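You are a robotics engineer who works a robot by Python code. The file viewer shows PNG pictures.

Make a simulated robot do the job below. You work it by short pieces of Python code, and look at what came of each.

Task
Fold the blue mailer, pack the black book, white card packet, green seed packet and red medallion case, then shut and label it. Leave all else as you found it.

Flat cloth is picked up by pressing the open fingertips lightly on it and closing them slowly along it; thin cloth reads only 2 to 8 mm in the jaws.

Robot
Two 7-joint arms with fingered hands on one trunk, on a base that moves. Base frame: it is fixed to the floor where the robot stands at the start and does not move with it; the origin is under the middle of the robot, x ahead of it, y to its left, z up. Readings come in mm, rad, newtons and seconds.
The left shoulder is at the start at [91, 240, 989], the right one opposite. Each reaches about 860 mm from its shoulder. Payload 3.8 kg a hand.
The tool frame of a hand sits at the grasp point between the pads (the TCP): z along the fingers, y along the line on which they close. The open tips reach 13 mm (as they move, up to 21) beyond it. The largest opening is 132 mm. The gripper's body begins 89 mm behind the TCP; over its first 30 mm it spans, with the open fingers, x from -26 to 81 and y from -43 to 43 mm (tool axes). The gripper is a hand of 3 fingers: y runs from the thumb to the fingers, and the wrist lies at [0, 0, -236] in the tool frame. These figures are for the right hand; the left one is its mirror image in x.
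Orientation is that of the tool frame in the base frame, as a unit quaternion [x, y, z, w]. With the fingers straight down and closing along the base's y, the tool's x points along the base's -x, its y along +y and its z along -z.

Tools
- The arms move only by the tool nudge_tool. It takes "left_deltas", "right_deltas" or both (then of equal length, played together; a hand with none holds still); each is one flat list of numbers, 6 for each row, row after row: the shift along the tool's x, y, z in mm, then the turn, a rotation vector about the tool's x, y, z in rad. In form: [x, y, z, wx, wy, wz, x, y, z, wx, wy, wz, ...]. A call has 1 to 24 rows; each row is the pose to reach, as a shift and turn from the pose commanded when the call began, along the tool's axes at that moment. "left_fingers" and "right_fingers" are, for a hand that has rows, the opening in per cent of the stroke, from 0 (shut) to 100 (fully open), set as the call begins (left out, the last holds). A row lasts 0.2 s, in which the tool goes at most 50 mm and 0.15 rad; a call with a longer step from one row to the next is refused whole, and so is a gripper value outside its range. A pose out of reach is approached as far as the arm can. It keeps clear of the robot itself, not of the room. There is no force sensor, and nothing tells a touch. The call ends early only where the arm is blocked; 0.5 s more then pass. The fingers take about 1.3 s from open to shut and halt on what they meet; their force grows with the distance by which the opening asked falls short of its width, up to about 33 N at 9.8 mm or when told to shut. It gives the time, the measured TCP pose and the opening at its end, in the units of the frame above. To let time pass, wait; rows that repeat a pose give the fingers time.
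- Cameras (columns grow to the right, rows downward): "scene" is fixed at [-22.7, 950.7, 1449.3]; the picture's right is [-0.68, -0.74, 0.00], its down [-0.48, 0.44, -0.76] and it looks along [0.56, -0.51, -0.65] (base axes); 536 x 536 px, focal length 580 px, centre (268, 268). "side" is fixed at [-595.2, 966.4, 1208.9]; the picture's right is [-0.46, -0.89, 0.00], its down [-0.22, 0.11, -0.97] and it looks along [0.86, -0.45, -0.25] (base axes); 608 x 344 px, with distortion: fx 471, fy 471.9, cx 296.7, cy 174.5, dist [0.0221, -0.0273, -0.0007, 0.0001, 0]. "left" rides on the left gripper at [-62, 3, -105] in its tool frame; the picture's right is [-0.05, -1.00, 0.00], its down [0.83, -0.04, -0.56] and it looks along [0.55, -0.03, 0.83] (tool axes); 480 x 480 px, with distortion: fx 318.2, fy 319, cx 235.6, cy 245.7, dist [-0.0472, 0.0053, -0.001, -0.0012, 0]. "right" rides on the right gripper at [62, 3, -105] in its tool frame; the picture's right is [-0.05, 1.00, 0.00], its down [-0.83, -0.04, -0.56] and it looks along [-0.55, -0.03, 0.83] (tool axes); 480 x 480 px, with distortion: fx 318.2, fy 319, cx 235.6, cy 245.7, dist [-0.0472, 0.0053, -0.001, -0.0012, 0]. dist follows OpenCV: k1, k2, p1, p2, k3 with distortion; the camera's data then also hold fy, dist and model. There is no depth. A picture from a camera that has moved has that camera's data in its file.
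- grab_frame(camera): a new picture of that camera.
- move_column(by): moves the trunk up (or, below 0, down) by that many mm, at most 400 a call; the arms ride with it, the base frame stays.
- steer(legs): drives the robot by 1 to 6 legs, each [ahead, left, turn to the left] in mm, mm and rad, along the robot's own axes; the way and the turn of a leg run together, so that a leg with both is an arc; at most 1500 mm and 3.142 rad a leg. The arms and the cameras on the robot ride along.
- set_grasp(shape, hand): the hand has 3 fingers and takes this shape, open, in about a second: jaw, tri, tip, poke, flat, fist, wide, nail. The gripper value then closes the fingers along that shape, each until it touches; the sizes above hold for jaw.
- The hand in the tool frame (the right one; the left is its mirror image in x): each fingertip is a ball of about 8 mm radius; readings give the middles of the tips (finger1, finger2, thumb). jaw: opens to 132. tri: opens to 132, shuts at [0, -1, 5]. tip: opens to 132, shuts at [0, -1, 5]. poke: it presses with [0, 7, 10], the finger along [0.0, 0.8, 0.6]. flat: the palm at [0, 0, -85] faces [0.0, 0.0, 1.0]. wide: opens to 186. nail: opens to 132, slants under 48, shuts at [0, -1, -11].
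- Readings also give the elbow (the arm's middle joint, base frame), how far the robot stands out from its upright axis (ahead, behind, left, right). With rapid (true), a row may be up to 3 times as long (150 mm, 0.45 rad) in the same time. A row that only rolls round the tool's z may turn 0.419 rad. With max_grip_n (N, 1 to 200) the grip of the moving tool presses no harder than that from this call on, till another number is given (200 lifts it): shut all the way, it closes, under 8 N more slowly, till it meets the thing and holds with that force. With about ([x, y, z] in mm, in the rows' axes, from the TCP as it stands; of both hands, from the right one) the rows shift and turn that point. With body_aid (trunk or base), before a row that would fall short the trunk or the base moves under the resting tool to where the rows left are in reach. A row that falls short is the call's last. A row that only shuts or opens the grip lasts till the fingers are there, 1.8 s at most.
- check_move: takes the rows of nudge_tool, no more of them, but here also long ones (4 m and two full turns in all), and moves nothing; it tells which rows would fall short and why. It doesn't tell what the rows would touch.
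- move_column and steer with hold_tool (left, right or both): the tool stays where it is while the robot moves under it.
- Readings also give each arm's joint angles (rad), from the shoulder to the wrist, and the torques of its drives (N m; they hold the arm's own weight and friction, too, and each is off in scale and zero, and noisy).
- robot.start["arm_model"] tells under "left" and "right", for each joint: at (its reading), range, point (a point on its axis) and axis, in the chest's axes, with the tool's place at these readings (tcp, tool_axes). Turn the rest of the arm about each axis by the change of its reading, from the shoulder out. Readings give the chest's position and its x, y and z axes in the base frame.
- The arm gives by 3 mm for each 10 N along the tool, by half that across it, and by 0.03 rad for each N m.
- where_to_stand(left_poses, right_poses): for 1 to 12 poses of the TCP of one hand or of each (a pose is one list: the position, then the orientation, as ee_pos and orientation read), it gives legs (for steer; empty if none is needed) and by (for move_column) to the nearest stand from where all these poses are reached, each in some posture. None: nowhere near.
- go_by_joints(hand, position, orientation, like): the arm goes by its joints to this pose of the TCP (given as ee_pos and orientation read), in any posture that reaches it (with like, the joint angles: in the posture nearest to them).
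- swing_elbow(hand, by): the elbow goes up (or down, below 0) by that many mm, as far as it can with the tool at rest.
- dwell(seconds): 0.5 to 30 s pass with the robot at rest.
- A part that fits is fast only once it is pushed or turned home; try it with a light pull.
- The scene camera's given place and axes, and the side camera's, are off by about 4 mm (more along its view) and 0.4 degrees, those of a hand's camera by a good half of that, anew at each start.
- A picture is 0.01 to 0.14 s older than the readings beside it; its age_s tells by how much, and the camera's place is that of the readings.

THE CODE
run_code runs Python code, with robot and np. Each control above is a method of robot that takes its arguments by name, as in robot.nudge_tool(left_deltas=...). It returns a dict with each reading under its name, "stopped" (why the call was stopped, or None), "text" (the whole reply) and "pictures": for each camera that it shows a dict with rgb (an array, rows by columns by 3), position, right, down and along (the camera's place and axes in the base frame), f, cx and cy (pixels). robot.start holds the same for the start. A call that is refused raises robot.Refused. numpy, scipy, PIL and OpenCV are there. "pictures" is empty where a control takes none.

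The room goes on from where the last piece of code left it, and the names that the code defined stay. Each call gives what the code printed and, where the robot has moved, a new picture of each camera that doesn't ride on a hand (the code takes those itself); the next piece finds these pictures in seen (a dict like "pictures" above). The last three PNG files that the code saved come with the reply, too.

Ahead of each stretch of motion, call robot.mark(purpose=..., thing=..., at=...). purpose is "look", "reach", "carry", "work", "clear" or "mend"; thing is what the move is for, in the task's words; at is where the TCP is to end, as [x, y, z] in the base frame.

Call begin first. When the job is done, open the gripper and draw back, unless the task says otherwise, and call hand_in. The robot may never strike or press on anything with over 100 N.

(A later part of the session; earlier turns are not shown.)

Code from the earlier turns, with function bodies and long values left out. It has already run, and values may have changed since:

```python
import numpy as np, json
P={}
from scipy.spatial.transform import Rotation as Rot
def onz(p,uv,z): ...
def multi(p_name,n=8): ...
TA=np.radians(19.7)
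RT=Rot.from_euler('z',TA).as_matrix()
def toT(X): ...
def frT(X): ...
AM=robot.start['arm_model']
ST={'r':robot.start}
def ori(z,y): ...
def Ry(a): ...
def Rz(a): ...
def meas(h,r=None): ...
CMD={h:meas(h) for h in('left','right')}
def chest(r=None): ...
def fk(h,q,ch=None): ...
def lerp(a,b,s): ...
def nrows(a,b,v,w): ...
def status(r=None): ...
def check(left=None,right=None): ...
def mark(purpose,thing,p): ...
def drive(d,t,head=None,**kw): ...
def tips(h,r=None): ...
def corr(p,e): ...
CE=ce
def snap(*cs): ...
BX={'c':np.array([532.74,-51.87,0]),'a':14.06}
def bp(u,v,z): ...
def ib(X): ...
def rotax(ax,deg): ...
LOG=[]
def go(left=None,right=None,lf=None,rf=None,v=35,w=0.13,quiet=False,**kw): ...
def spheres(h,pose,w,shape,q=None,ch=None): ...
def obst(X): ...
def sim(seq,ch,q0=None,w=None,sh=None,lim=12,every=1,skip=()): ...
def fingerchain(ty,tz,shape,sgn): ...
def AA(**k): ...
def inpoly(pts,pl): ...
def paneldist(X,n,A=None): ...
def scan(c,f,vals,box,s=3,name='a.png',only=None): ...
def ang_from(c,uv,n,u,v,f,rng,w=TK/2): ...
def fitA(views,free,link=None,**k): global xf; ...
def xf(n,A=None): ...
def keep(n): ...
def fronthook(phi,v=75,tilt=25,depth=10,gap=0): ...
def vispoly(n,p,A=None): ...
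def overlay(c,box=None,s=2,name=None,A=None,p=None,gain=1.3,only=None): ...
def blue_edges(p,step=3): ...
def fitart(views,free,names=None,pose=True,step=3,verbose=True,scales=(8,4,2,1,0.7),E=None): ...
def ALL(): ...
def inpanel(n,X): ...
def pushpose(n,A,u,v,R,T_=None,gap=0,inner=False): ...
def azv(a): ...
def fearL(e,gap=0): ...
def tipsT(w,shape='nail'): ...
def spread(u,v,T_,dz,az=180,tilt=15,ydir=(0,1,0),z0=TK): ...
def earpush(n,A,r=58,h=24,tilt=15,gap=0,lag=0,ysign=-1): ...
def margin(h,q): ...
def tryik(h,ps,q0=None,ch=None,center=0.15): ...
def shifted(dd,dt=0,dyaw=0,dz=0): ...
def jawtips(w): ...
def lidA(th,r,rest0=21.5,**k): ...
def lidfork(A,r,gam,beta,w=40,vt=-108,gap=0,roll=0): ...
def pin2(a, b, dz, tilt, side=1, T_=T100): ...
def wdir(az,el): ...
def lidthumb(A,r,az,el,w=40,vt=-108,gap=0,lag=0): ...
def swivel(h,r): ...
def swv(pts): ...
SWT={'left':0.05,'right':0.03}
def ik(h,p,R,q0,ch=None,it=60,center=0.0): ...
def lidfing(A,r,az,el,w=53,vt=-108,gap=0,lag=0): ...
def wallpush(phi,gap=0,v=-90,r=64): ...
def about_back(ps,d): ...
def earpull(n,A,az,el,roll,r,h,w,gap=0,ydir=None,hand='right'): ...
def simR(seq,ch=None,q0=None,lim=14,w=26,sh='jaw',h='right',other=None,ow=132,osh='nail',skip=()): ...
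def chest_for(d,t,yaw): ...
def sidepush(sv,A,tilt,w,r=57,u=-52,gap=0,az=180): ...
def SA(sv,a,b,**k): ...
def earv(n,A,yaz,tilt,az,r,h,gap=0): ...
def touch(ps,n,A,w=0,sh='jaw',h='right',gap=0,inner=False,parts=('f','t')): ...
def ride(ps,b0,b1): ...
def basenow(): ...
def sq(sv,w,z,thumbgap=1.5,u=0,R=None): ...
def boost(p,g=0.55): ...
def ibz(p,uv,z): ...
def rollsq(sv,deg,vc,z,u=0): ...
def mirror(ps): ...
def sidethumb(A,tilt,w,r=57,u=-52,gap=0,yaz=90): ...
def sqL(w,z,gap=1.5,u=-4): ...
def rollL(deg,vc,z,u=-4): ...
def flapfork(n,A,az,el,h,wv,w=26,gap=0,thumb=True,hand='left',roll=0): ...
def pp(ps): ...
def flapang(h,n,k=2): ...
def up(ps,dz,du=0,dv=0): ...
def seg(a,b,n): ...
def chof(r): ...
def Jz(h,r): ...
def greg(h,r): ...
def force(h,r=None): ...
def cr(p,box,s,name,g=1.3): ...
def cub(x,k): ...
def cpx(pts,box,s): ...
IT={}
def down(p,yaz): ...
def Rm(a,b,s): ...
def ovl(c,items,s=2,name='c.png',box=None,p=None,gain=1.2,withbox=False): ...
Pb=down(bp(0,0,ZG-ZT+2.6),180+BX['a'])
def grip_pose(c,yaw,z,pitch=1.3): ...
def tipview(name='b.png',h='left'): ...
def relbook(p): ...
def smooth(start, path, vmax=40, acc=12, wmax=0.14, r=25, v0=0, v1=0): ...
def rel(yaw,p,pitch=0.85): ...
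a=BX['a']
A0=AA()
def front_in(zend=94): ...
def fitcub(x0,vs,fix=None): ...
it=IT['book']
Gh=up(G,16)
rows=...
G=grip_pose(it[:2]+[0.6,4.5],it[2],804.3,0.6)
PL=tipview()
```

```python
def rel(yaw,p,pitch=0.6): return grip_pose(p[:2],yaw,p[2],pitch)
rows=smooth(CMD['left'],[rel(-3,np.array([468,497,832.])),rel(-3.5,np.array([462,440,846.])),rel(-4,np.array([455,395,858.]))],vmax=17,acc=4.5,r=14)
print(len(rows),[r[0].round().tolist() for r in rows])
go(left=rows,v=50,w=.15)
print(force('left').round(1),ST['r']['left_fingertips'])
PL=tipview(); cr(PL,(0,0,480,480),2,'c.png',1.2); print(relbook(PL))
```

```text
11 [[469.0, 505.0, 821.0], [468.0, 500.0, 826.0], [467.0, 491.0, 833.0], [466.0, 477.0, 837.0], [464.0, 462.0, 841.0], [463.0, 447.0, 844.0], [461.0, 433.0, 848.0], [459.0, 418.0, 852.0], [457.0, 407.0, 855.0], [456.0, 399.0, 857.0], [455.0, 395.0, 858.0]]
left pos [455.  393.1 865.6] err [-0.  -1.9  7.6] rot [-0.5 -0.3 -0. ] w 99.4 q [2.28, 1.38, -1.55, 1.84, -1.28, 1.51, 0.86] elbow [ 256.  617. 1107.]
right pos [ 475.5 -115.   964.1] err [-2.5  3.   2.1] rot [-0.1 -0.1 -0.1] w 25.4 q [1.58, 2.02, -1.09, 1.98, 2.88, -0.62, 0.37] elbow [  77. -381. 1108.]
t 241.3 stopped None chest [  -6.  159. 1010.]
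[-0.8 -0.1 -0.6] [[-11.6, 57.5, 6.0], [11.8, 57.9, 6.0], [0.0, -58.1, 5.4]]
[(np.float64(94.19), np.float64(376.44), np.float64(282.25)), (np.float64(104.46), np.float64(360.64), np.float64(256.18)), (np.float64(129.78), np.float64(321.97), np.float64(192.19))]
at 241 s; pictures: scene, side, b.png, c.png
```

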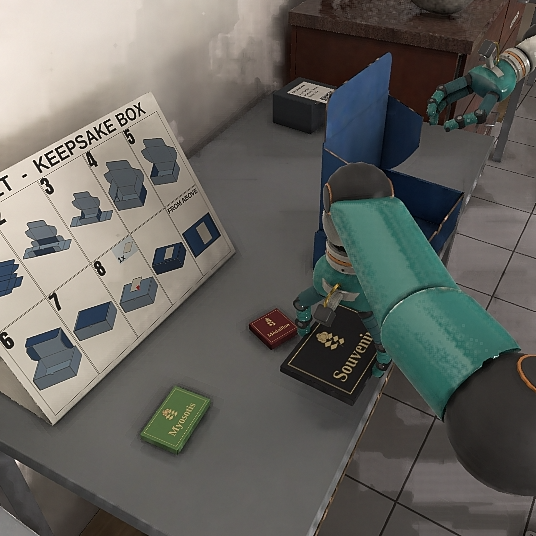

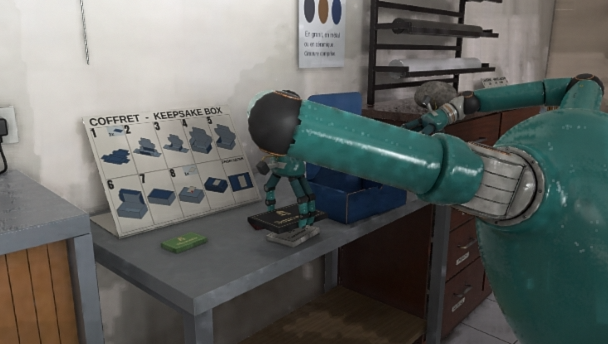

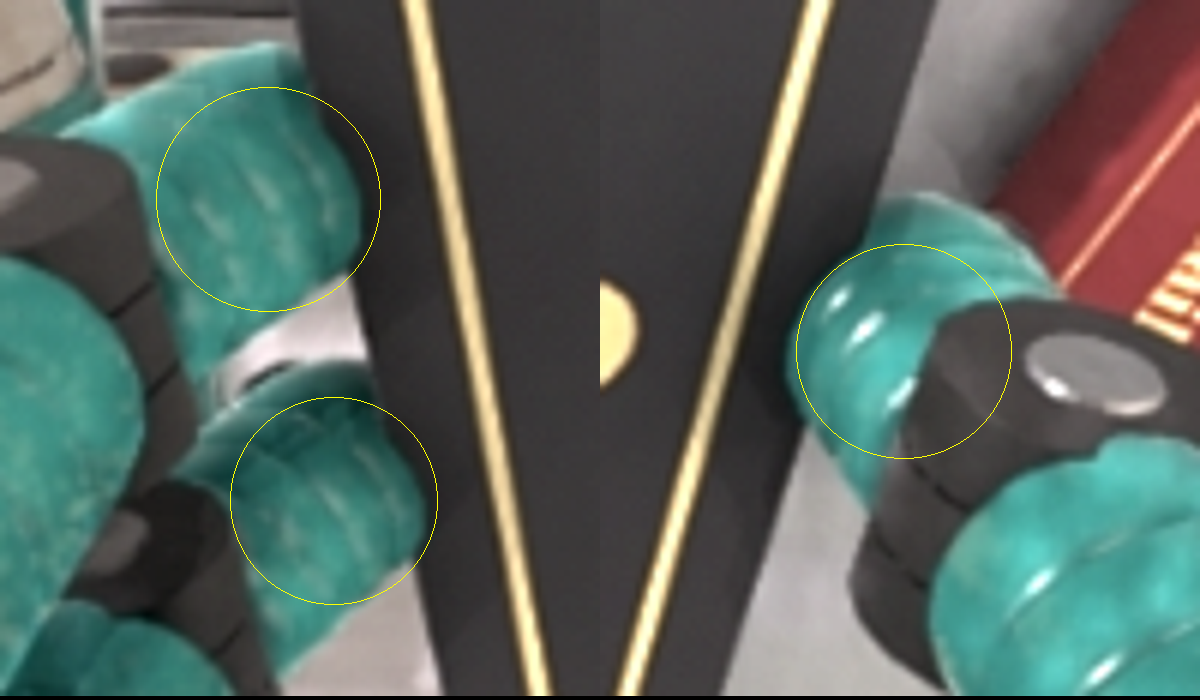

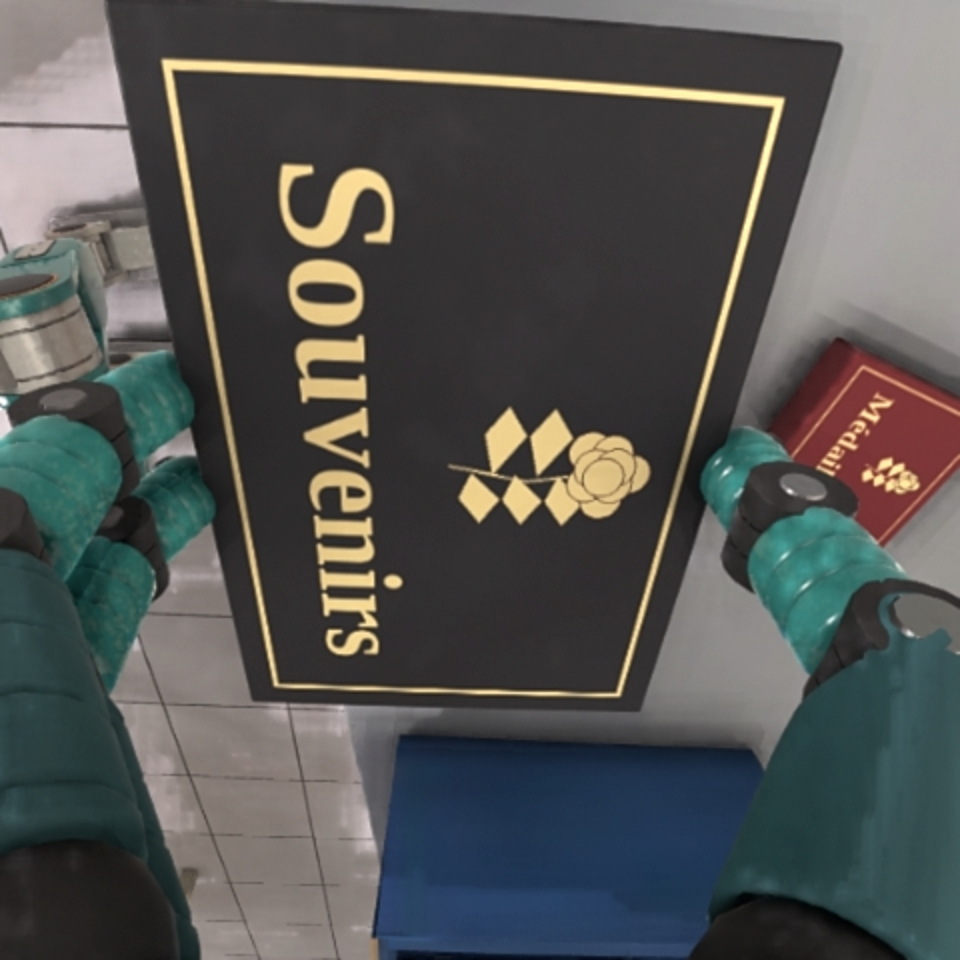

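```python
a=BX['a']; A0=AA()
rows=smooth(CMD['left'],[rel(-5,np.array([444,330,897.])),rel(a,bp(-78,160,102)),rel(a,bp(-76,40,102)),rel(a,bp(-32,0,100)),rel(a,bp(-4,0,88))],vmax=22,acc=5,r=22)
print(len(rows)); simR([(up(p,6),A0,98) for p in rows[8::2]],h='left',ow=26,osh='jaw',lim=16)
go(left=rows,v=50,w=.15)
snap(); print(relbook(P['left'])); 
fitart([P['scene'],P['side'],P['right'],P['left']],['back','lid'],pose=True,scales=(3,2,1,.7))
print(ib(tips('left')).round(1))
overlay('scene',(270,20,536,310),3.5,'a.png'); overlay('left',None,2,'b.png'); overlay('right',None,2,'c.png')
```

```text
20
0 ok m0.46 j1 q7 1.1 elb [ 306.  519. 1157.] cab 654 []
1 ok m0.47 j1 q7 1.2 elb [ 321.  483. 1156.] cab 611 ['t0-flapL 13', 't2-spineL 15']
2 ok m0.47 j1 q7 1.2 elb [ 332.  445. 1153.] cab 568 []
3 ok m0.48 j1 q7 1.2 elb [ 339.  405. 1147.] cab 528 []
4 ok m0.46 j6 q7 1.1 elb [ 343.  367. 1136.] cab 498 ['f2-front 15']
5 ok m0.45 j6 q7 1.1 elb [ 345.  352. 1126.] cab 491 ['f2-front 11', 't0-lid 12']
left pos [488.2  86.1 895.2] err [ 0.9 -1.5  7.2] rot [-0.1 -0.2  0.3] w 0.0 q [2.45, 0.49, -1.52, 1.14, -1.2, 1.57, 1.06] elbow [ 349.  349. 1121.]
right pos [ 475.4 -114.9  963.9] err [-2.6  3.1  1.9] rot [-0.1 -0.1 -0.1] w 25.4 q [1.58, 2.02, -1.08, 1.98, 2.88, -0.62, 0.37] elbow [  75. -382. 1105.]
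t 245.8 stopped None chest [  -6.  160. 1009.]
Traceback (most recent call last):
  File "code170", line 5, in <module>
    snap(); print(relbook(P['left']));
                  ~~~~~~~^^^^^^^^^^^
  File "code162", line 6, in relbook
    xs=np.where(m[row])[0]; w=(im[row,:,0]-im[row,:,2]).clip(0); l=xs[0]; r=xs[-1]
                                                                   ~~^^^
IndexError: index 0 is out of bounds for axis 0 with size 0
at 246 s; pictures: scene, side
```

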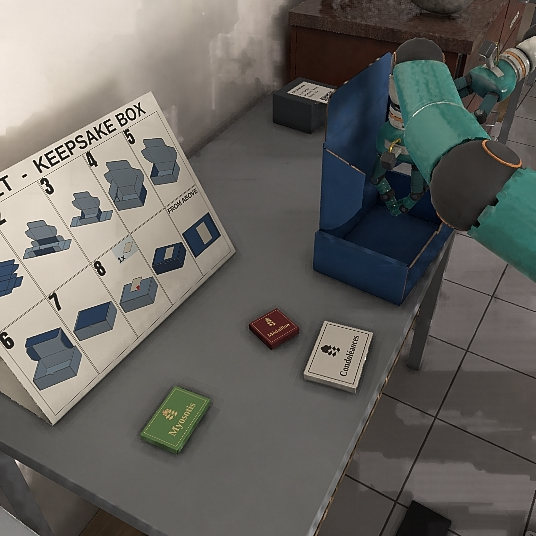

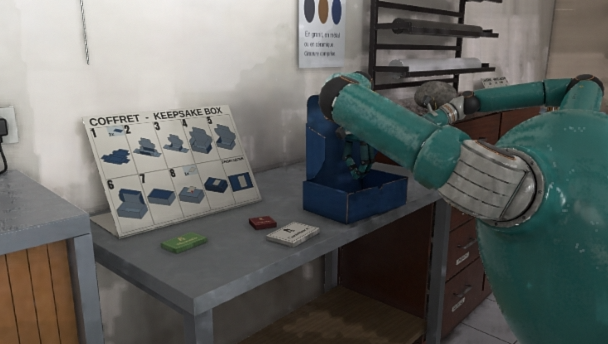

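```python
PS=corr(multi('scene',6),CE['scene']); PD=corr(multi('side',4),CE['side']); snap()
fitart([P['scene'],P['side'],P['right'],P['left']],['back','lid'],pose=True,scales=(3,2,1,.7))
cr(PS,(330,420,536,536),6,'a.png',2.2)
ovl('scene',[IT[k] for k in('white','green','red')],4,'b.png',(120,280,400,480),p=PS)
cr(P['right'],(0,0,480,480),2,'c.png',1.2)
print(toT(onz(PS,np.array([(414,500),(452,518),(398,533),(445,536)],float),11.6)).round())
print(basenow())
```

```text
box [490.9  87.2] -5.69 {'back': 91.0, 'lid': -2.4} med 0.43
[[317.  60.  12.]
 [218.  62.  12.]
 [327. 162.  12.]
 [222. 115.  12.]]
(np.float64(-54.463547015217216), np.float64(162.04373498077985), np.float64(0.06704393201340073))
at 246 s; pictures: a.png, b.png, c.png
```

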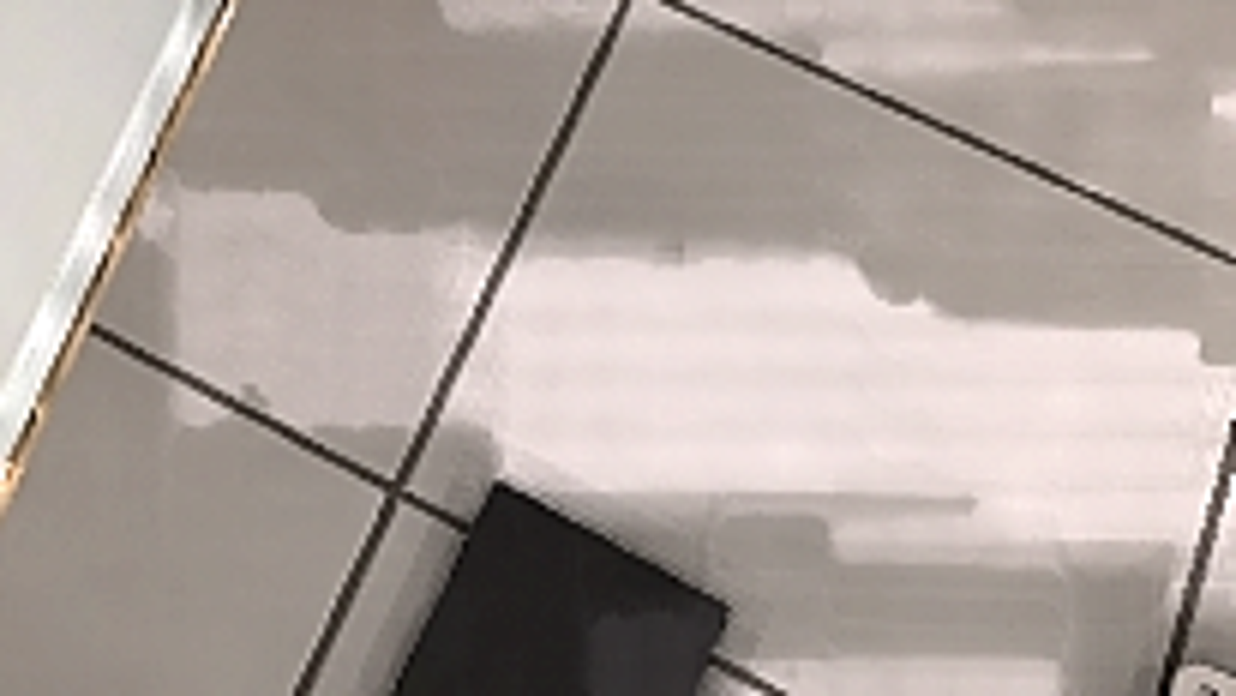

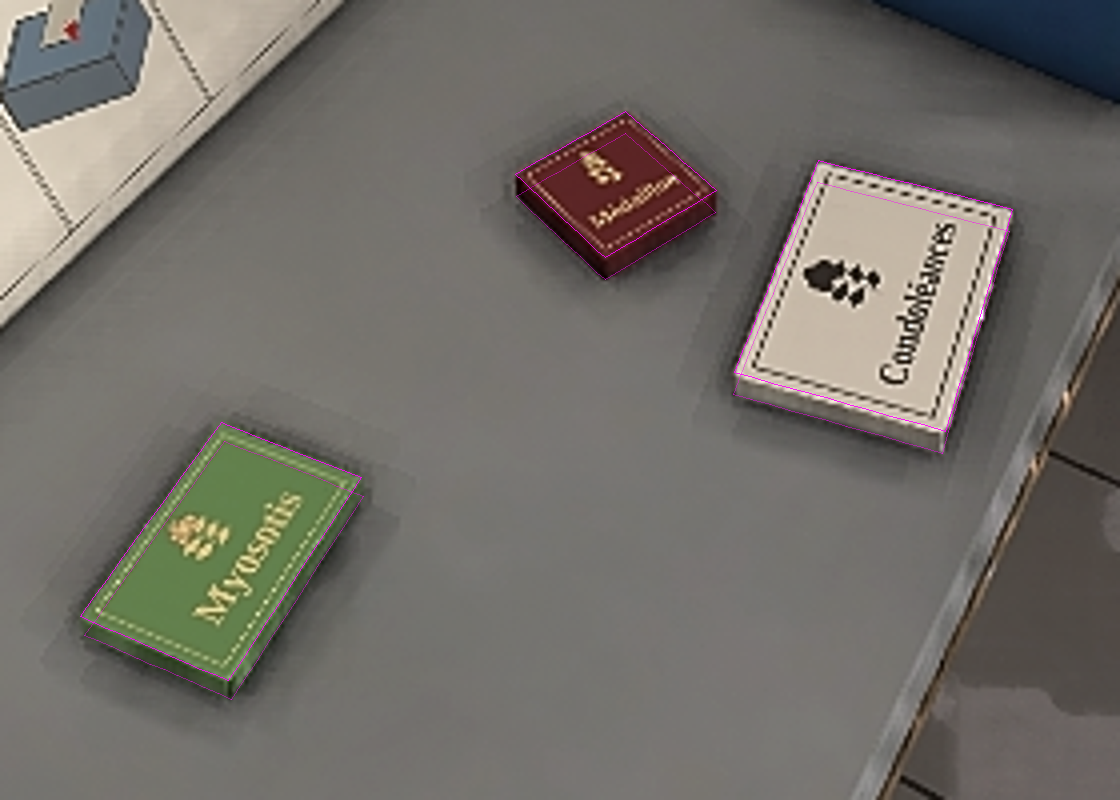

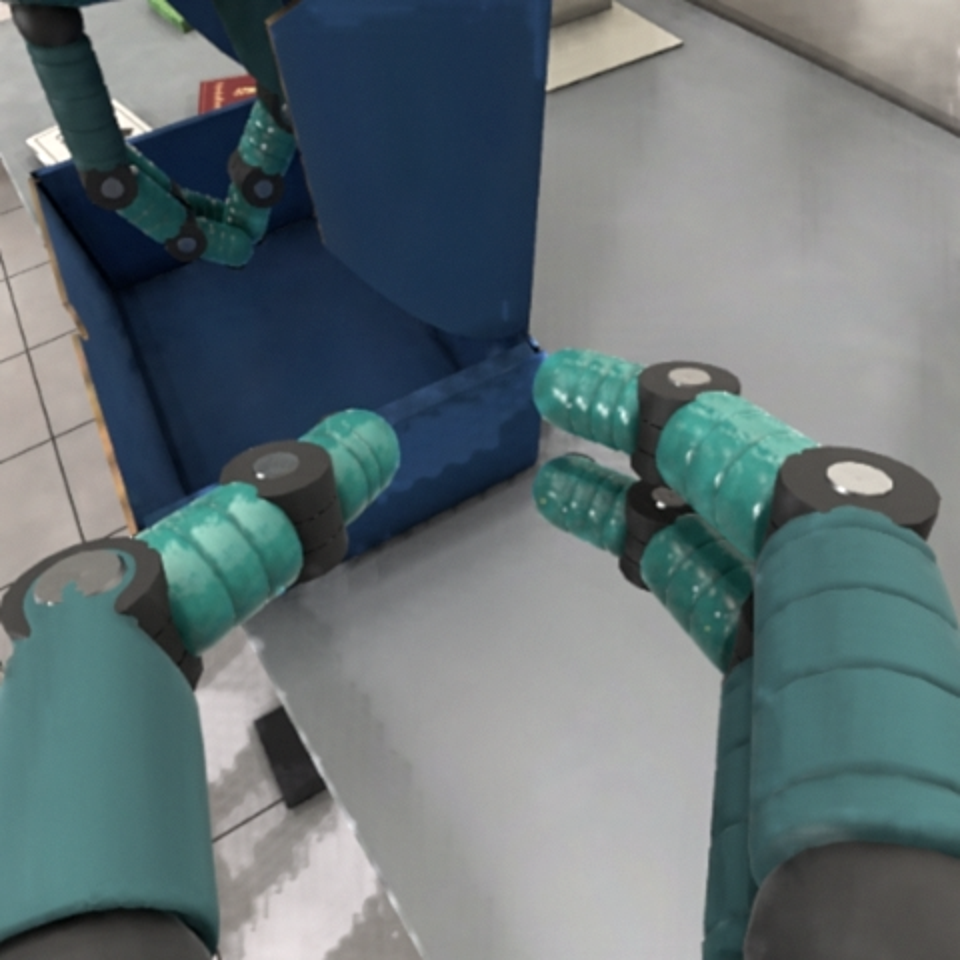

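```python
print(toT(onz(P['right'],np.array([(253,722),(289,809),(284,707),(327,787)])/2-.5,11.6)).round())
c=toT(onz(PS,np.array([(330+497/6,420+482/6),(330+730/6,420+606/6),(330+397/6,420+694/6),(330+688/6,420+694/6)])-.5,11.6)); print(c.round())
def poseB(ps): return [*map(float,frT(ps[0])),*map(float,Rot.from_matrix(RT@ps[1]).as_quat())]
Gf=grip_pose([274,132],-5,13,0.6); Hl=grip_pose([274,132],-5,130,0.6)
zB=np.array([0,np.cos(np.radians(22)),-np.sin(np.radians(22))])
Hr=(np.array([270,75,125.]),ori(zB,[0,0,-1])); Hr2=(Hr[0],ori(zB,[0,0,1]))
for L_,R_ in(([Gf,Hl],None),([Gf,Hl],[Hr]),([Gf,Hl],[Hr2])):
    kw={'left_poses':[poseB(p) for p in L_]}
    if R_: kw['right_poses']=[poseB(p) for p in R_]
    r=robot.where_to_stand(**kw); print(r['text'][:400]); print()
cr(PD,(300,0,608,344),3,'a.png',1.3)
```

```text
[[228. 217.  12.]
 [217.  68.  12.]
 [280. 209.  12.]
 [280.  62.  12.]]
[[321.  61.  12.]
 [219.  69.  12.]
 [330. 170.  12.]
 [224. 114.  12.]]
legs: [[0.0, -150.0, 0.0]]
by: -300.0

legs: [[0.0, -75.0, 0.0]]
by: -300.0

legs: [[0.0, -75.0, 0.0]]
by: -300.0
at 246 s; pictures: scene, side, a.png
```

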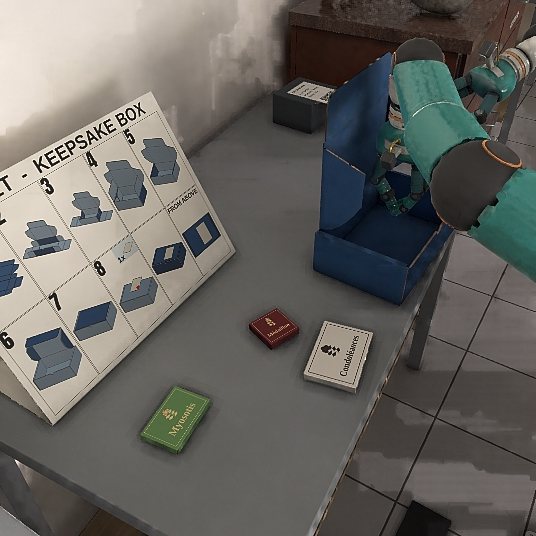

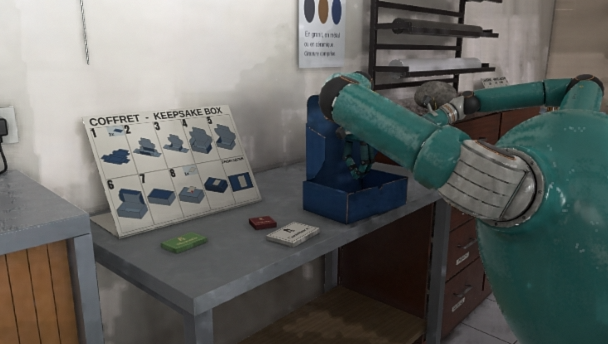

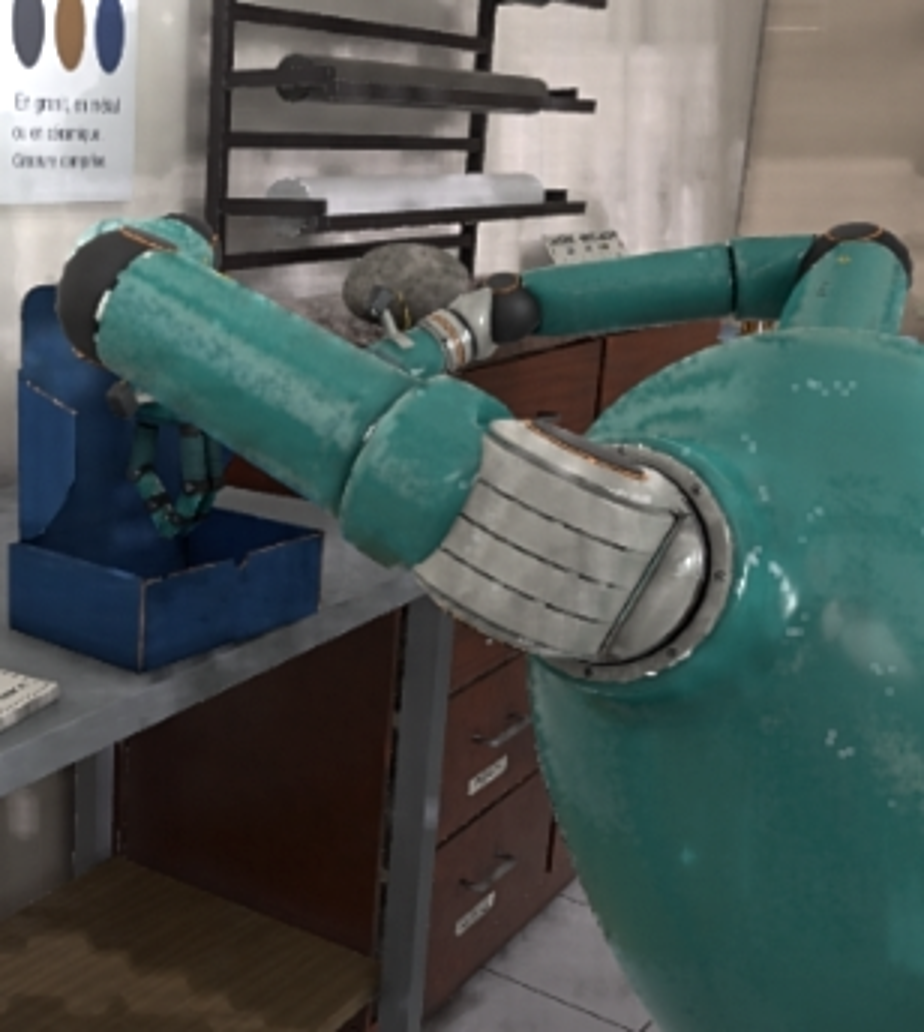

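```python
BK=np.array([275.5,138.5,-4.0])
def floorset(A,azA,yupB,tilt=25,lift=45,off=0):
    s=1 if A=='left' else -1; e_u=azv(BK[2]); e_v=azv(BK[2]+90); c=np.array([BK[0],BK[1],0.])
    G_=(c+[0,0,13],ori([0,0,-1],azv(azA+BK[2]))); Rt=rotax(e_u,-s*tilt)
    H_=(G_[0]+[0,0,lift],Rt@G_[1]); ctr=H_[0]+Rt@[0,0,-7.3]
    zB=Rt@(e_v*s); pB=ctr-zB*(74.5-20+4.7)+e_u*off
    return G_,H_,(pB,ori(zB,Rt@[0,0,yupB]))
for A,B in(('left','right'),('right','left')):
    for azA in(180,0):
        for yup in(1,-1):
            G_,H_,B_=floorset(A,azA,yup)
            r=robot.where_to_stand(**{A+'_poses':[poseB(G_),poseB(H_)],B+'_poses':[poseB(B_)]}); print(A,azA,yup,r['text'].replace('\n',' '))
for r_,c_ in LOG[::12]:
    cp,cR=chest(r_); x,y,hd=r_['robot x, y, heading']; print(round(cp[2]),round(np.degrees(np.arcsin(-cR[2,0])),2),(Rz(-np.degrees(hd-TA))@(cp-toT([x,y,0]))).round(1))
print(np.array(AM['left']['point']).round(), np.array(AM['left']['axis']).round(2), AM['left']['range'], SWT)
```

```text
left 180 1 legs: [[0.0, -75.0, 0.0]] by: -300.0
left 180 -1 legs: [[0.0, -75.0, 0.0]] by: -300.0
left 0 1 legs: [[0.0, -75.0, 0.0]] by: -300.0
left 0 -1 legs: [[0.0, -75.0, 0.0]] by: -300.0
right 180 1 legs: [[0.0, 75.0, 0.0]] by: -300.0
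right 180 -1 legs: [[0.0, 75.0, 0.0]] by: -300.0
right 0 1 legs: [[0.0, 75.0, 0.0]] by: -300.0
right 0 -1 legs: [[0.0, 75.0, 0.0]] by: -300.0
995 32.9 [ 5.440e+01 -1.000e-01  9.954e+02]
993 33.03 [ 56.3  -2.6 993.2]
997 32.74 [ 56.9  -2.8 996.7]
991 33.08 [ 57.   -3.2 990.9]
990 33.18 [ 5.63e+01 -3.00e-01  9.90e+02]
997 32.77 [5.540e+01 7.000e-01 9.966e+02]
1005 32.22 [5.5500e+01 4.0000e-01 1.0054e+03]
1006 32.22 [  46.4   -3.1 1006. ]
1011 31.86 [  46.9   -3.4 1011.5]
[[ 20. 174.   0.]
 [ 37. 240.   9.]
 [  6. 319.  55.]
 [-46. 501. 182.]
 [ 28. 501. 249.]
 [194. 451. 353.]
 [224. 451. 307.]] [[ 0.   -0.96 -0.3 ]
 [ 0.55 -0.25  0.8 ]
 [ 0.33 -0.82 -0.48]
 [ 0.55  0.57 -0.6 ]
 [-0.82  0.25 -0.52]
 [ 0.21  0.97  0.13]
 [-0.54 -0.    0.84]] [[-1.15192, 2.96706], [-0.40143, 2.56563], [-2.56563, 2.56563], [0.03491, 2.51327], [-2.86234, 2.86234], [-2.00713, 2.00713], [-3.00197, 3.00197]] {'left': 0.33, 'right': 0.0}
at 246 s; pictures: scene, side
```

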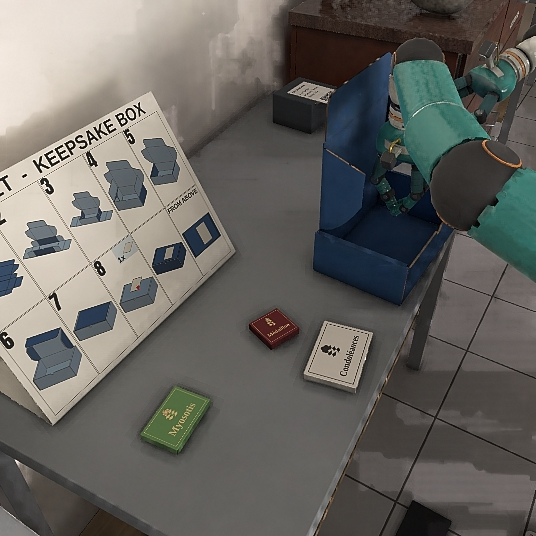

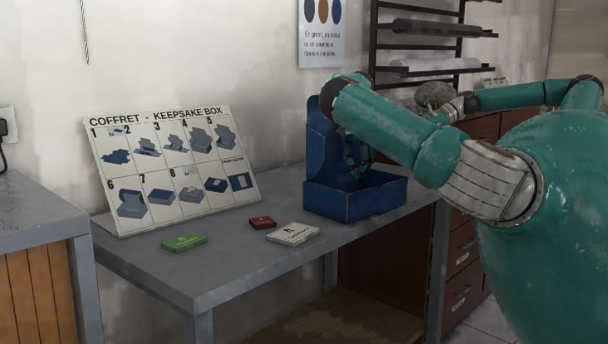

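```python
bn=basenow()
def feas(A,B,azA,yup,bd,bt):
    G_,H_,B_=floorset(A,azA,yup); sh=np.array([bn[0]-bd,bn[1]-bt,0])
    f=lambda p:poseB((p[0]+sh,p[1]))
    r=robot.where_to_stand(**{A+'_poses':[f(G_),f(H_)],B+'_poses':[f(B_)]})
    return ('OK%4d'%r['by']) if r.get('legs')==[] else '  --  '
for bd in(20,-20,-60,-100,-140,-180):
    print(bd,[feas('left','right',180,-1,bd,bt) for bt in(140,110,80,50,20,-10,-40)])
```

```text
20 ['  --  ', '  --  ', '  --  ', '  --  ', '  --  ', '  --  ', '  --  ']
-20 ['  --  ', '  --  ', '  --  ', '  --  ', '  --  ', '  --  ', '  --  ']
-60 ['  --  ', '  --  ', 'OK-300', 'OK-300', 'OK-300', 'OK-300', '  --  ']
-100 ['  --  ', '  --  ', 'OK-300', 'OK-300', 'OK-300', 'OK-300', '  --  ']
-140 ['  --  ', '  --  ', '  --  ', '  --  ', '  --  ', '  --  ', '  --  ']
-180 ['  --  ', '  --  ', '  --  ', '  --  ', '  --  ', '  --  ', '  --  ']
at 246 s; pictures: scene, side
```

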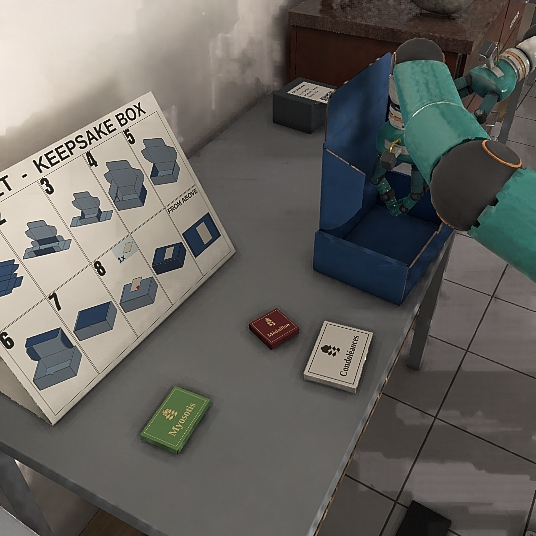

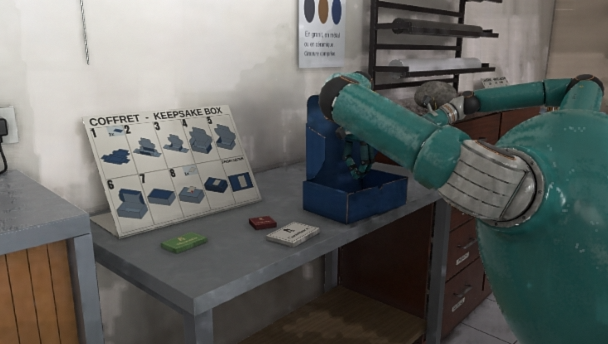

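```python
def chest_at(bd,bt,z):
    pitch=32.2+(1006-z)*0.066; return np.array([bd+48,bt-2,z]),Ry(pitch)
print(chest()[1].round(2),chest_at(-54,162,1009)[1].round(2))
def track(h,seq,q0=None,verbose=True,w=26,A=None):
    q=np.array(ST['r'][h+'_joint angles']) if q0 is None else q0; prev=None
    for ps,ch in seq:
        if prev is not None:
            n=max(nrows(prev[0],ps,40,.15),int(abs(ch[0]-prev[1][0]).max()/40))
            for k in range(1,n): q=ik(h,*lerp(prev[0],ps,k/n),q,lerp(prev[1],ch,k/n),it=10)[0]
        q,e,er=ik(h,*ps,q,ch); prev=(ps,ch); S_=spheres(h,ps,w,'jaw',q,ch); o=obst(S_[0])
        if verbose: print(ps[0].round(),'E%.0f/%.2f'%(e,er) if e>1 or er>.01 else 'ok','m%.2f j%d'%margin(h,q),q.round(1).tolist(),'elb',fk(h,q,ch)[2][3].round(),'tab %.0f cab %.0f'%((o['table']-S_[1]).min(),(o['cab']-S_[1]).min()))
    return q
c0=chest(); c1=chest_at(-82,40,1006); c2=chest_at(-82,40,705); rd=np.array([-82-bn[0],40-bn[1],0])
G_,H_,B_=floorset('left',180,-1)
L0=CMD['left']; R0=CMD['right']
Lw=[L0,up(L0,14,-75,15),(np.array([310,190,890.]),G_[1]),(np.array([300,262,770.]),G_[1])]
print('left'); ql=track('left',[(p,c0) for p in Lw]+[((Lw[-1][0]+rd,G_[1]),c1),((Lw[-1][0]+rd-[0,0,300],G_[1]),c2),(up(G_,200),c2),(G_,c2),(H_,c2)],w=116)
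for yup in(-1,1):
    G_,H_,B_=floorset('left',180,yup); print('right',yup)
    Rw=[R0,(np.array([340,-70,940.]),lerp(R0,B_,.35)[1]),(np.array([290,30,800.]),lerp(R0,B_,.8)[1])]
    qr=track('right',[(p,c0) for p in Rw]+[((Rw[-1][0]+rd,Rw[-1][1]),c1),((Rw[-1][0]+rd-[0,0,300],Rw[-1][1]),c2),((B_[0]+[0,-60,150],B_[1]),c2),(B_,c2)],w=50)
```

```text
[[ 0.85  0.    0.53]
 [-0.    1.   -0.  ]
 [-0.53  0.    0.85]] [[ 0.85  0.    0.53]
 [ 0.    1.    0.  ]
 [-0.53  0.    0.85]]
left
[487.  88. 888.] ok m0.46 j6 [2.4, 0.5, -1.6, 1.2, -1.2, 1.6, 1.1] elb [ 346.  350. 1121.] tab 74 cab 491
[414. 110. 902.] ok m0.48 j1 [2.5, 0.7, -1.5, 1.6, -1.2, 1.5, 1.3] elb [ 340.  399. 1145.] tab 88 cab 519
[310. 190. 890.] ok m0.38 j4 [2.5, 0.9, -1.5, 2.1, -1.2, 1.4, 1.6] elb [ 318.  487. 1160.] tab 80 cab 620
[300. 262. 770.] ok m0.14 j4 [2.3, 1.1, -1.7, 2.4, -1.5, 1.2, 1.7] elb [ 315.  546. 1100.] tab 22 cab 685
[272. 140. 770.] ok m0.15 j4 [2.3, 1.1, -1.7, 2.4, -1.5, 1.2, 1.7] elb [ 286.  424. 1099.] tab 49 cab 577
[272. 140. 470.] ok m0.15 j4 [2.7, 1.2, -1.8, 2.4, -1.5, 1.3, 1.6] elb [282. 426. 793.] tab 60 cab 577
[276. 138. 213.] ok m0.51 j4 [2.2, 0.9, -2.0, 2.0, -2.1, 1.0, 1.7] elb [308. 382. 620.] tab 109 cab 574
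[276. 138.  13.] ok m0.58 j3 [1.8, 0.6, -2.0, 1.3, -2.2, 0.7, 1.5] elb [258. 320. 486.] tab 248 cab 574
[276. 138.  58.] ok m0.83 j3 [1.6, 0.9, -1.7, 1.5, -2.0, 0.4, 1.1] elb [226. 424. 500.] tab 255 cab 590
right -1
[ 478. -118.  962.] ok m0.05 j1 [2.9, 2.0, -2.3, 2.0, 2.6, -0.7, 0.6] elb [  77. -389. 1073.] tab 141 cab 160
[340. -70. 940.] ok m0.14 j4 [2.6, 2.3, -1.9, 2.4, 2.4, -0.8, 1.2] elb [  -7. -392. 1045.] tab 114 cab 256
[290.  30. 800.] ok m0.08 j4 [0.3, 1.5, -0.0, 2.4, 2.0, -0.6, 1.9] elb [  63. -400.  946.] tab 76 cab 309
[262. -92. 800.] ok m0.08 j4 [0.3, 1.5, 0.0, 2.4, 2.0, -0.6, 1.9] elb [  35. -521.  945.] tab 95 cab 251
[262. -92. 500.] ok m0.08 j4 [0.4, 1.5, 0.3, 2.4, 2.1, -0.6, 2.0] elb [  34. -522.  642.] tab 175 cab 251
[272.  22. 226.] ok m0.38 j5 [1.3, 1.1, -1.2, 1.8, 2.5, -0.3, 1.3] elb [ 147. -417.  490.] tab 312 cab 276
[272.  82.  76.] ok m0.02 j5 [1.3, 0.6, -1.2, 1.0, 2.8, -0.5, 0.7] elb [ 140. -288.  403.] tab 338 cab 327
right 1
[ 478. -118.  962.] ok m0.05 j1 [2.9, 2.0, -2.3, 2.0, 2.6, -0.7, 0.6] elb [  77. -389. 1073.] tab 141 cab 160
[340. -70. 940.] ok m0.16 j4 [2.7, 2.4, -2.1, 2.4, 2.6, -0.7, -0.1] elb [ -25. -390. 1020.] tab 139 cab 248
[290.  30. 800.] ok m0.12 j4 [0.2, 1.4, -0.0, 2.4, 2.2, -0.6, -0.8] elb [  47. -399.  931.] tab 81 cab 302
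[262. -92. 800.] ok m0.12 j4 [0.2, 1.4, -0.0, 2.4, 2.2, -0.6, -0.8] elb [  19. -521.  930.] tab 108 cab 248
[262. -92. 500.] ok m0.12 j4 [0.4, 1.5, 0.3, 2.4, 2.2, -0.6, -0.8] elb [  19. -521.  626.] tab 195 cab 248
[272.  22. 226.] ok m0.38 j5 [1.3, 1.1, -1.2, 1.8, 2.5, -0.3, -1.9] elb [ 146. -417.  490.] tab 312 cab 276
[272.  82.  76.] ok m0.02 j5 [1.3, 0.6, -1.2, 1.0, 2.8, -0.5, -2.4] elb [ 140. -288.  403.] tab 338 cab 327
at 246 s; pictures: none, as the robot has not moved
```

```python
G_,H_,B_=floorset('left',180,-1)
Lw=[up(L0,14,-75,15),(np.array([345,150,895.]),G_[1]),(np.array([305,200,855.]),G_[1])]
Rw=[(np.array([430,-108,955.]),lerp(R0,B_,.1)[1]),(np.array([365,-85,935.]),lerp(R0,B_,.25)[1]),(np.array([320,-50,885.]),lerp(R0,B_,.42)[1])]
sim([(a_,b_,AA()) for a_,b_ in zip(Lw,Rw)],chest(),w={'left':0,'right':26},sh={'left':'jaw','right':'jaw'},lim=40)
r=check(left=Lw,right=Rw)
```

```text
0 l ok j1 0.48 q4 1.55 elb [ 340.  399. 1145.] ['f2-front 12']
0 r ok j1 0.19 q4 2.10 elb [  43. -394. 1055.] []
1 l ok j1 0.47 q4 1.92 elb [ 330.  448. 1155.] []
1 r ok j4 0.21 q4 2.30 elb [ 1.000e+00 -3.930e+02  1.041e+03] []
2 l ok j4 0.31 q4 2.20 elb [ 323.  494. 1144.] []
2 r ok j4 0.07 q4 2.44 elb [ -10. -392. 1016.] []
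every row is in reach
left fingertips at the last pose, as now bent (base frame): [[213.0, 300.0, 856.0], [220.0, 277.0, 856.0], [224.0, 291.0, 858.0]]
right fingertips at the last pose, as now bent (base frame): [[339.0, 64.0, 883.0], [324.0, 54.0, 866.0], [297.0, 73.0, 897.0]]
at 246 s; pictures: scene, side
```

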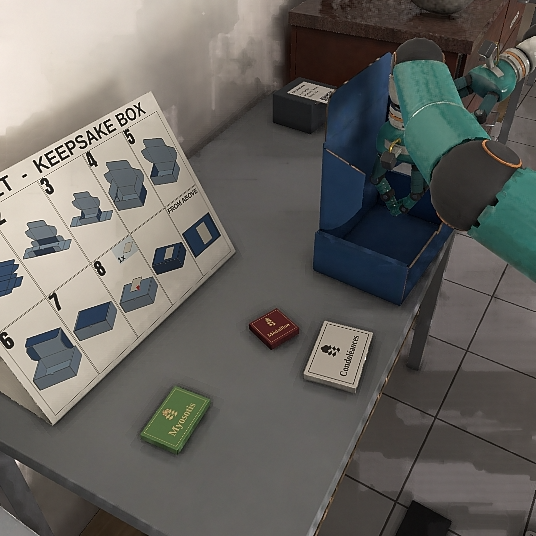

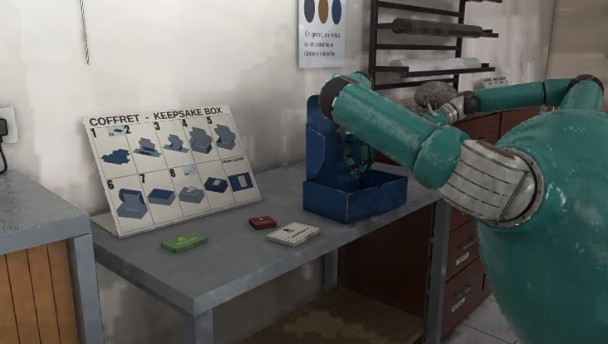

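```python
Rw[1]=(np.array([385,-88,930.]),Rw[1][1]); Rw[2]=(np.array([345,-58,885.]),Rw[2][1])
mark('mend','black book',G_[0])
go(left=Lw,right=Rw,v=[30,42,35],w=.15)
offs={h:meas(h)[0]-CMD[h][0] for h in CMD}
r=drive(-82,40)
snap(); cr(P['left'],(0,0,480,480),2,'b.png',1.2); cr(P['right'],(0,0,480,480),2,'c.png',1.2)
```

```text
left pos [306.4 199.5 860.7] err [ 1.4 -0.5  5.7] rot [-0.4 -0.4 -0. ] w 0.0 q [2.47, 0.96, -1.51, 2.2, -1.23, 1.37, 1.65] elbow [ 320.  497. 1146.]
right pos [341.7 -55.1 887.5] err [-3.3  2.9  2.5] rot [ 0.2  0.1 -0.1] w 25.4 q [1.84, 2.18, -1.51, 2.39, 2.81, -0.56, 0.86] elbow [  20. -383. 1106.]
t 247.9 stopped None chest [  -5.  160. 1006.]
robot at [-85.9  38.2   0. ] -0.28 [450.0, 288.0, 397.0, 619.0]
left pos [279.3  75.2 860.3] err [0. 0. 0.] rot [0. 0. 0.] w 0.0 q [2.47, 0.96, -1.51, 2.19, -1.23, 1.37, 1.64] elbow [ 294.  373. 1145.]
right pos [ 313.3 -178.8  888.5] err [0. 0. 0.] rot [0. 0. 0.] w 25.4 q [1.84, 2.18, -1.51, 2.39, 2.81, -0.56, 0.86] elbow [ -10. -504. 1109.]
t 249.9 stopped None chest [ -34.   37. 1008.]
at 250 s; pictures: scene, side, b.png, c.png
```

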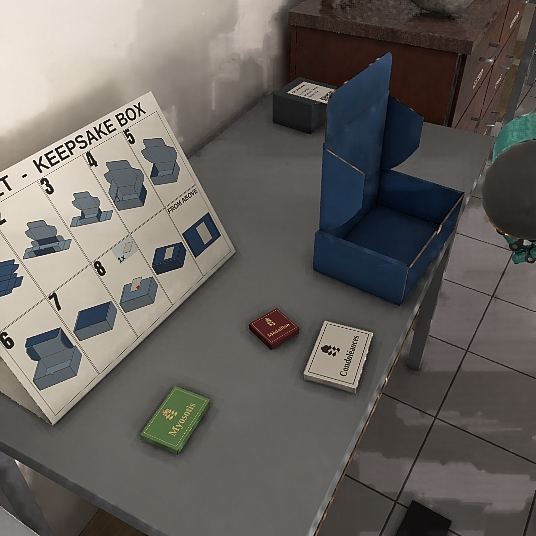

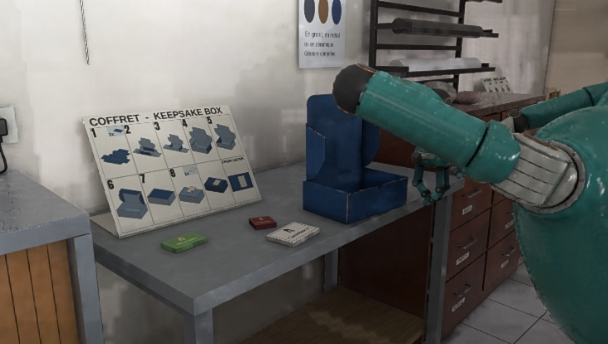

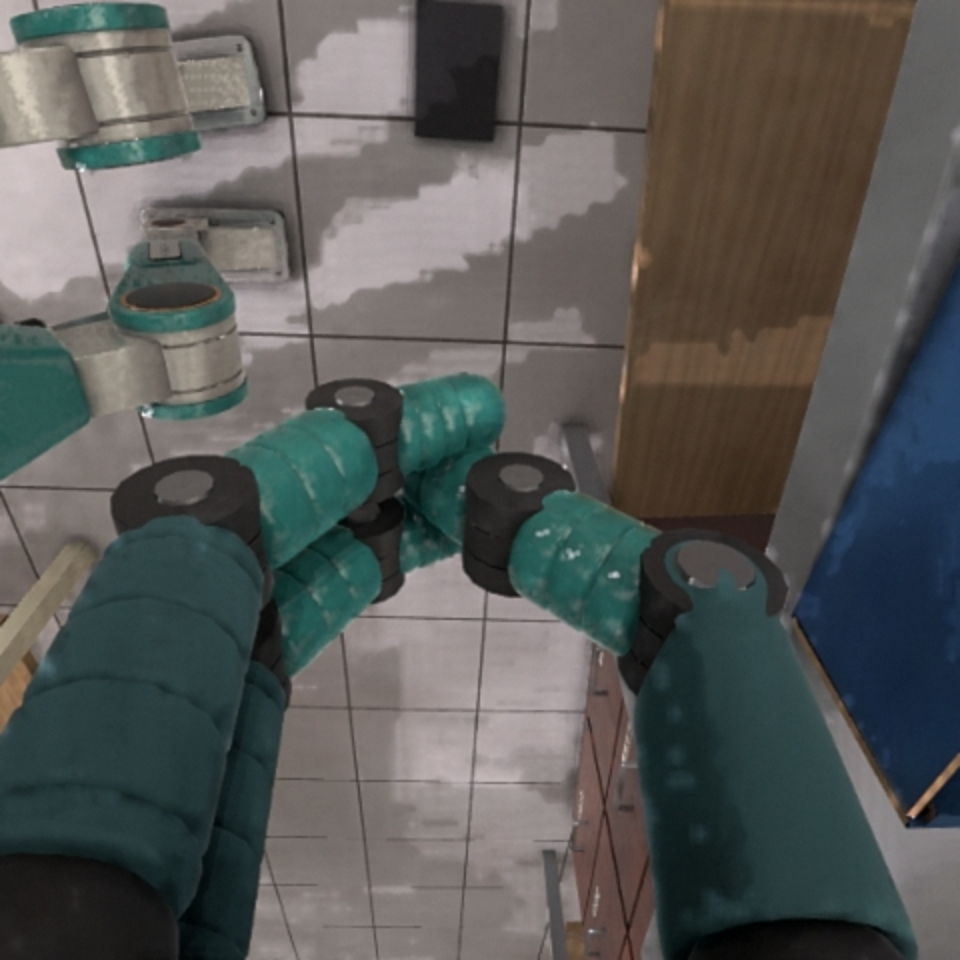

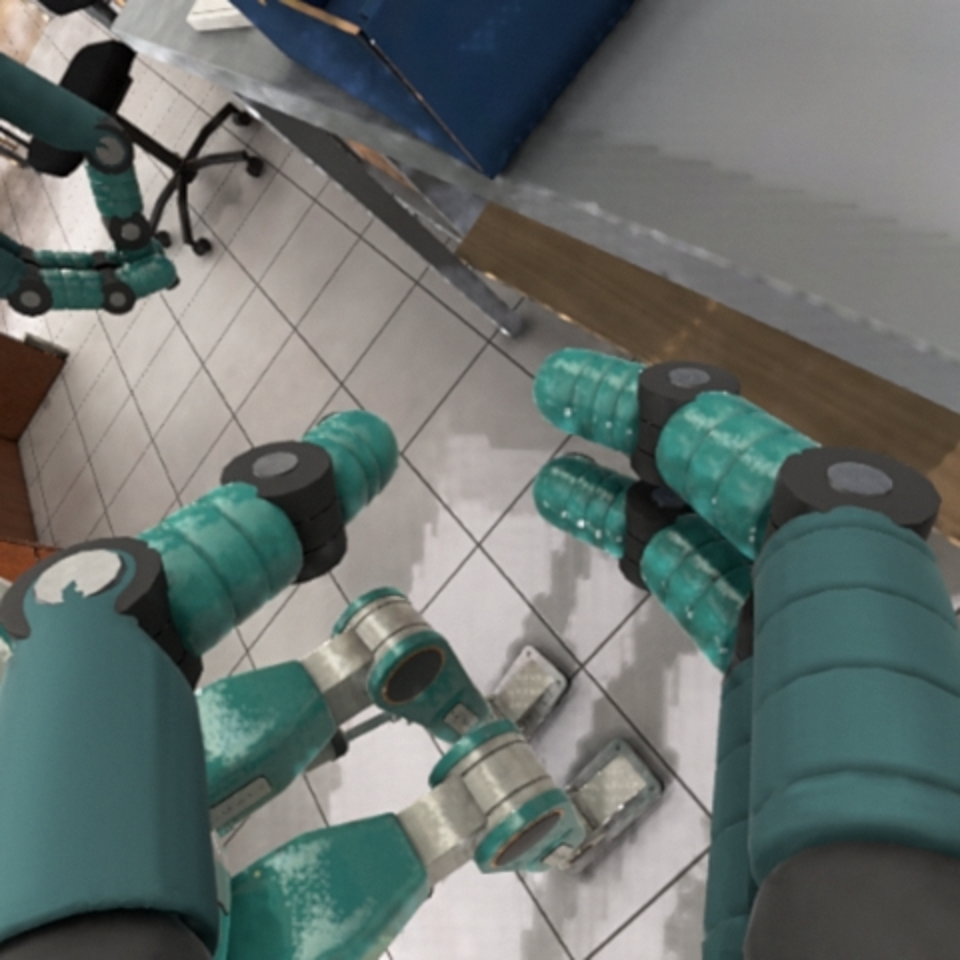

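```python
def column(by,**kw):
    r=robot.move_column(by=by,**kw); ST['r']=r
    for k in CMD: CMD[k]=meas(k)
    status(); print(r['trunk travel left (down, up)'],r['stands out'],round(np.degrees(np.arcsin(-chest()[1][2,0])),1)); return r
r=column(-300)
if r['stopped']: print(r['text'][:600])
snap(); cr(P['left'],(0,0,480,480),2,'b.png',1.2); cr(P['right'],(0,0,480,480),2,'c.png',1.2)
```

```text
left pos [280.4  74.5 641.6] err [0. 0. 0.] rot [0. 0. 0.] w 0.0 q [2.4, 0.91, -1.16, 2.34, -1.3, 1.64, 1.91] elbow [374. 364. 848.]
right pos [ 317.6 -180.5  663. ] err [0. 0. 0.] rot [0. 0. 0.] w 25.4 q [1.97, 2.38, -1.5, 2.5, 2.86, -0.59, 0.76] elbow [   6. -496.  902.]
t 253.8 stopped the arm was blocked; the commanded pose is now the measured one chest [ 19.  37. 795.]
[-96.0, 386.0] [532.0, 304.0, 393.0, 607.0] 44.7
clock: 253.8
left_ee_pos: [238.9, 164.7, 641.6]
left_orientation: [0.796, -0.605, 0.004, 0.003]
left_grip_width: 0.0
left_shape: jaw
left_fingertips: [[-11.9, 0.0, 1.4], [12.6, -0.7, 2.1], [-0.3, 3.4, -0.9]]
left_joint angles: [2.396, 0.913, -1.162, 2.339, -1.304, 1.641, 1.913]
left_joint torques: [10.32, 3.58, 5.38, -1.3, -0.1, -0.1, -0.01]
left_elbow: [229.6, 468.7, 848.2]
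right_ee_pos: [359.9, -62.9, 663.0]
right_orientation: [0.789, 0.369, 0.209, -0.445]
right_grip_width: 25.4
right_shape: jaw
right_fingertips: [[11.6, 20.2, 5.0], [-12.0, 21.1, 5.7], [-0.8, -22.6, 5.7]]
right_joint angles:
at 254 s; pictures: scene, side, b.png, c.png
```

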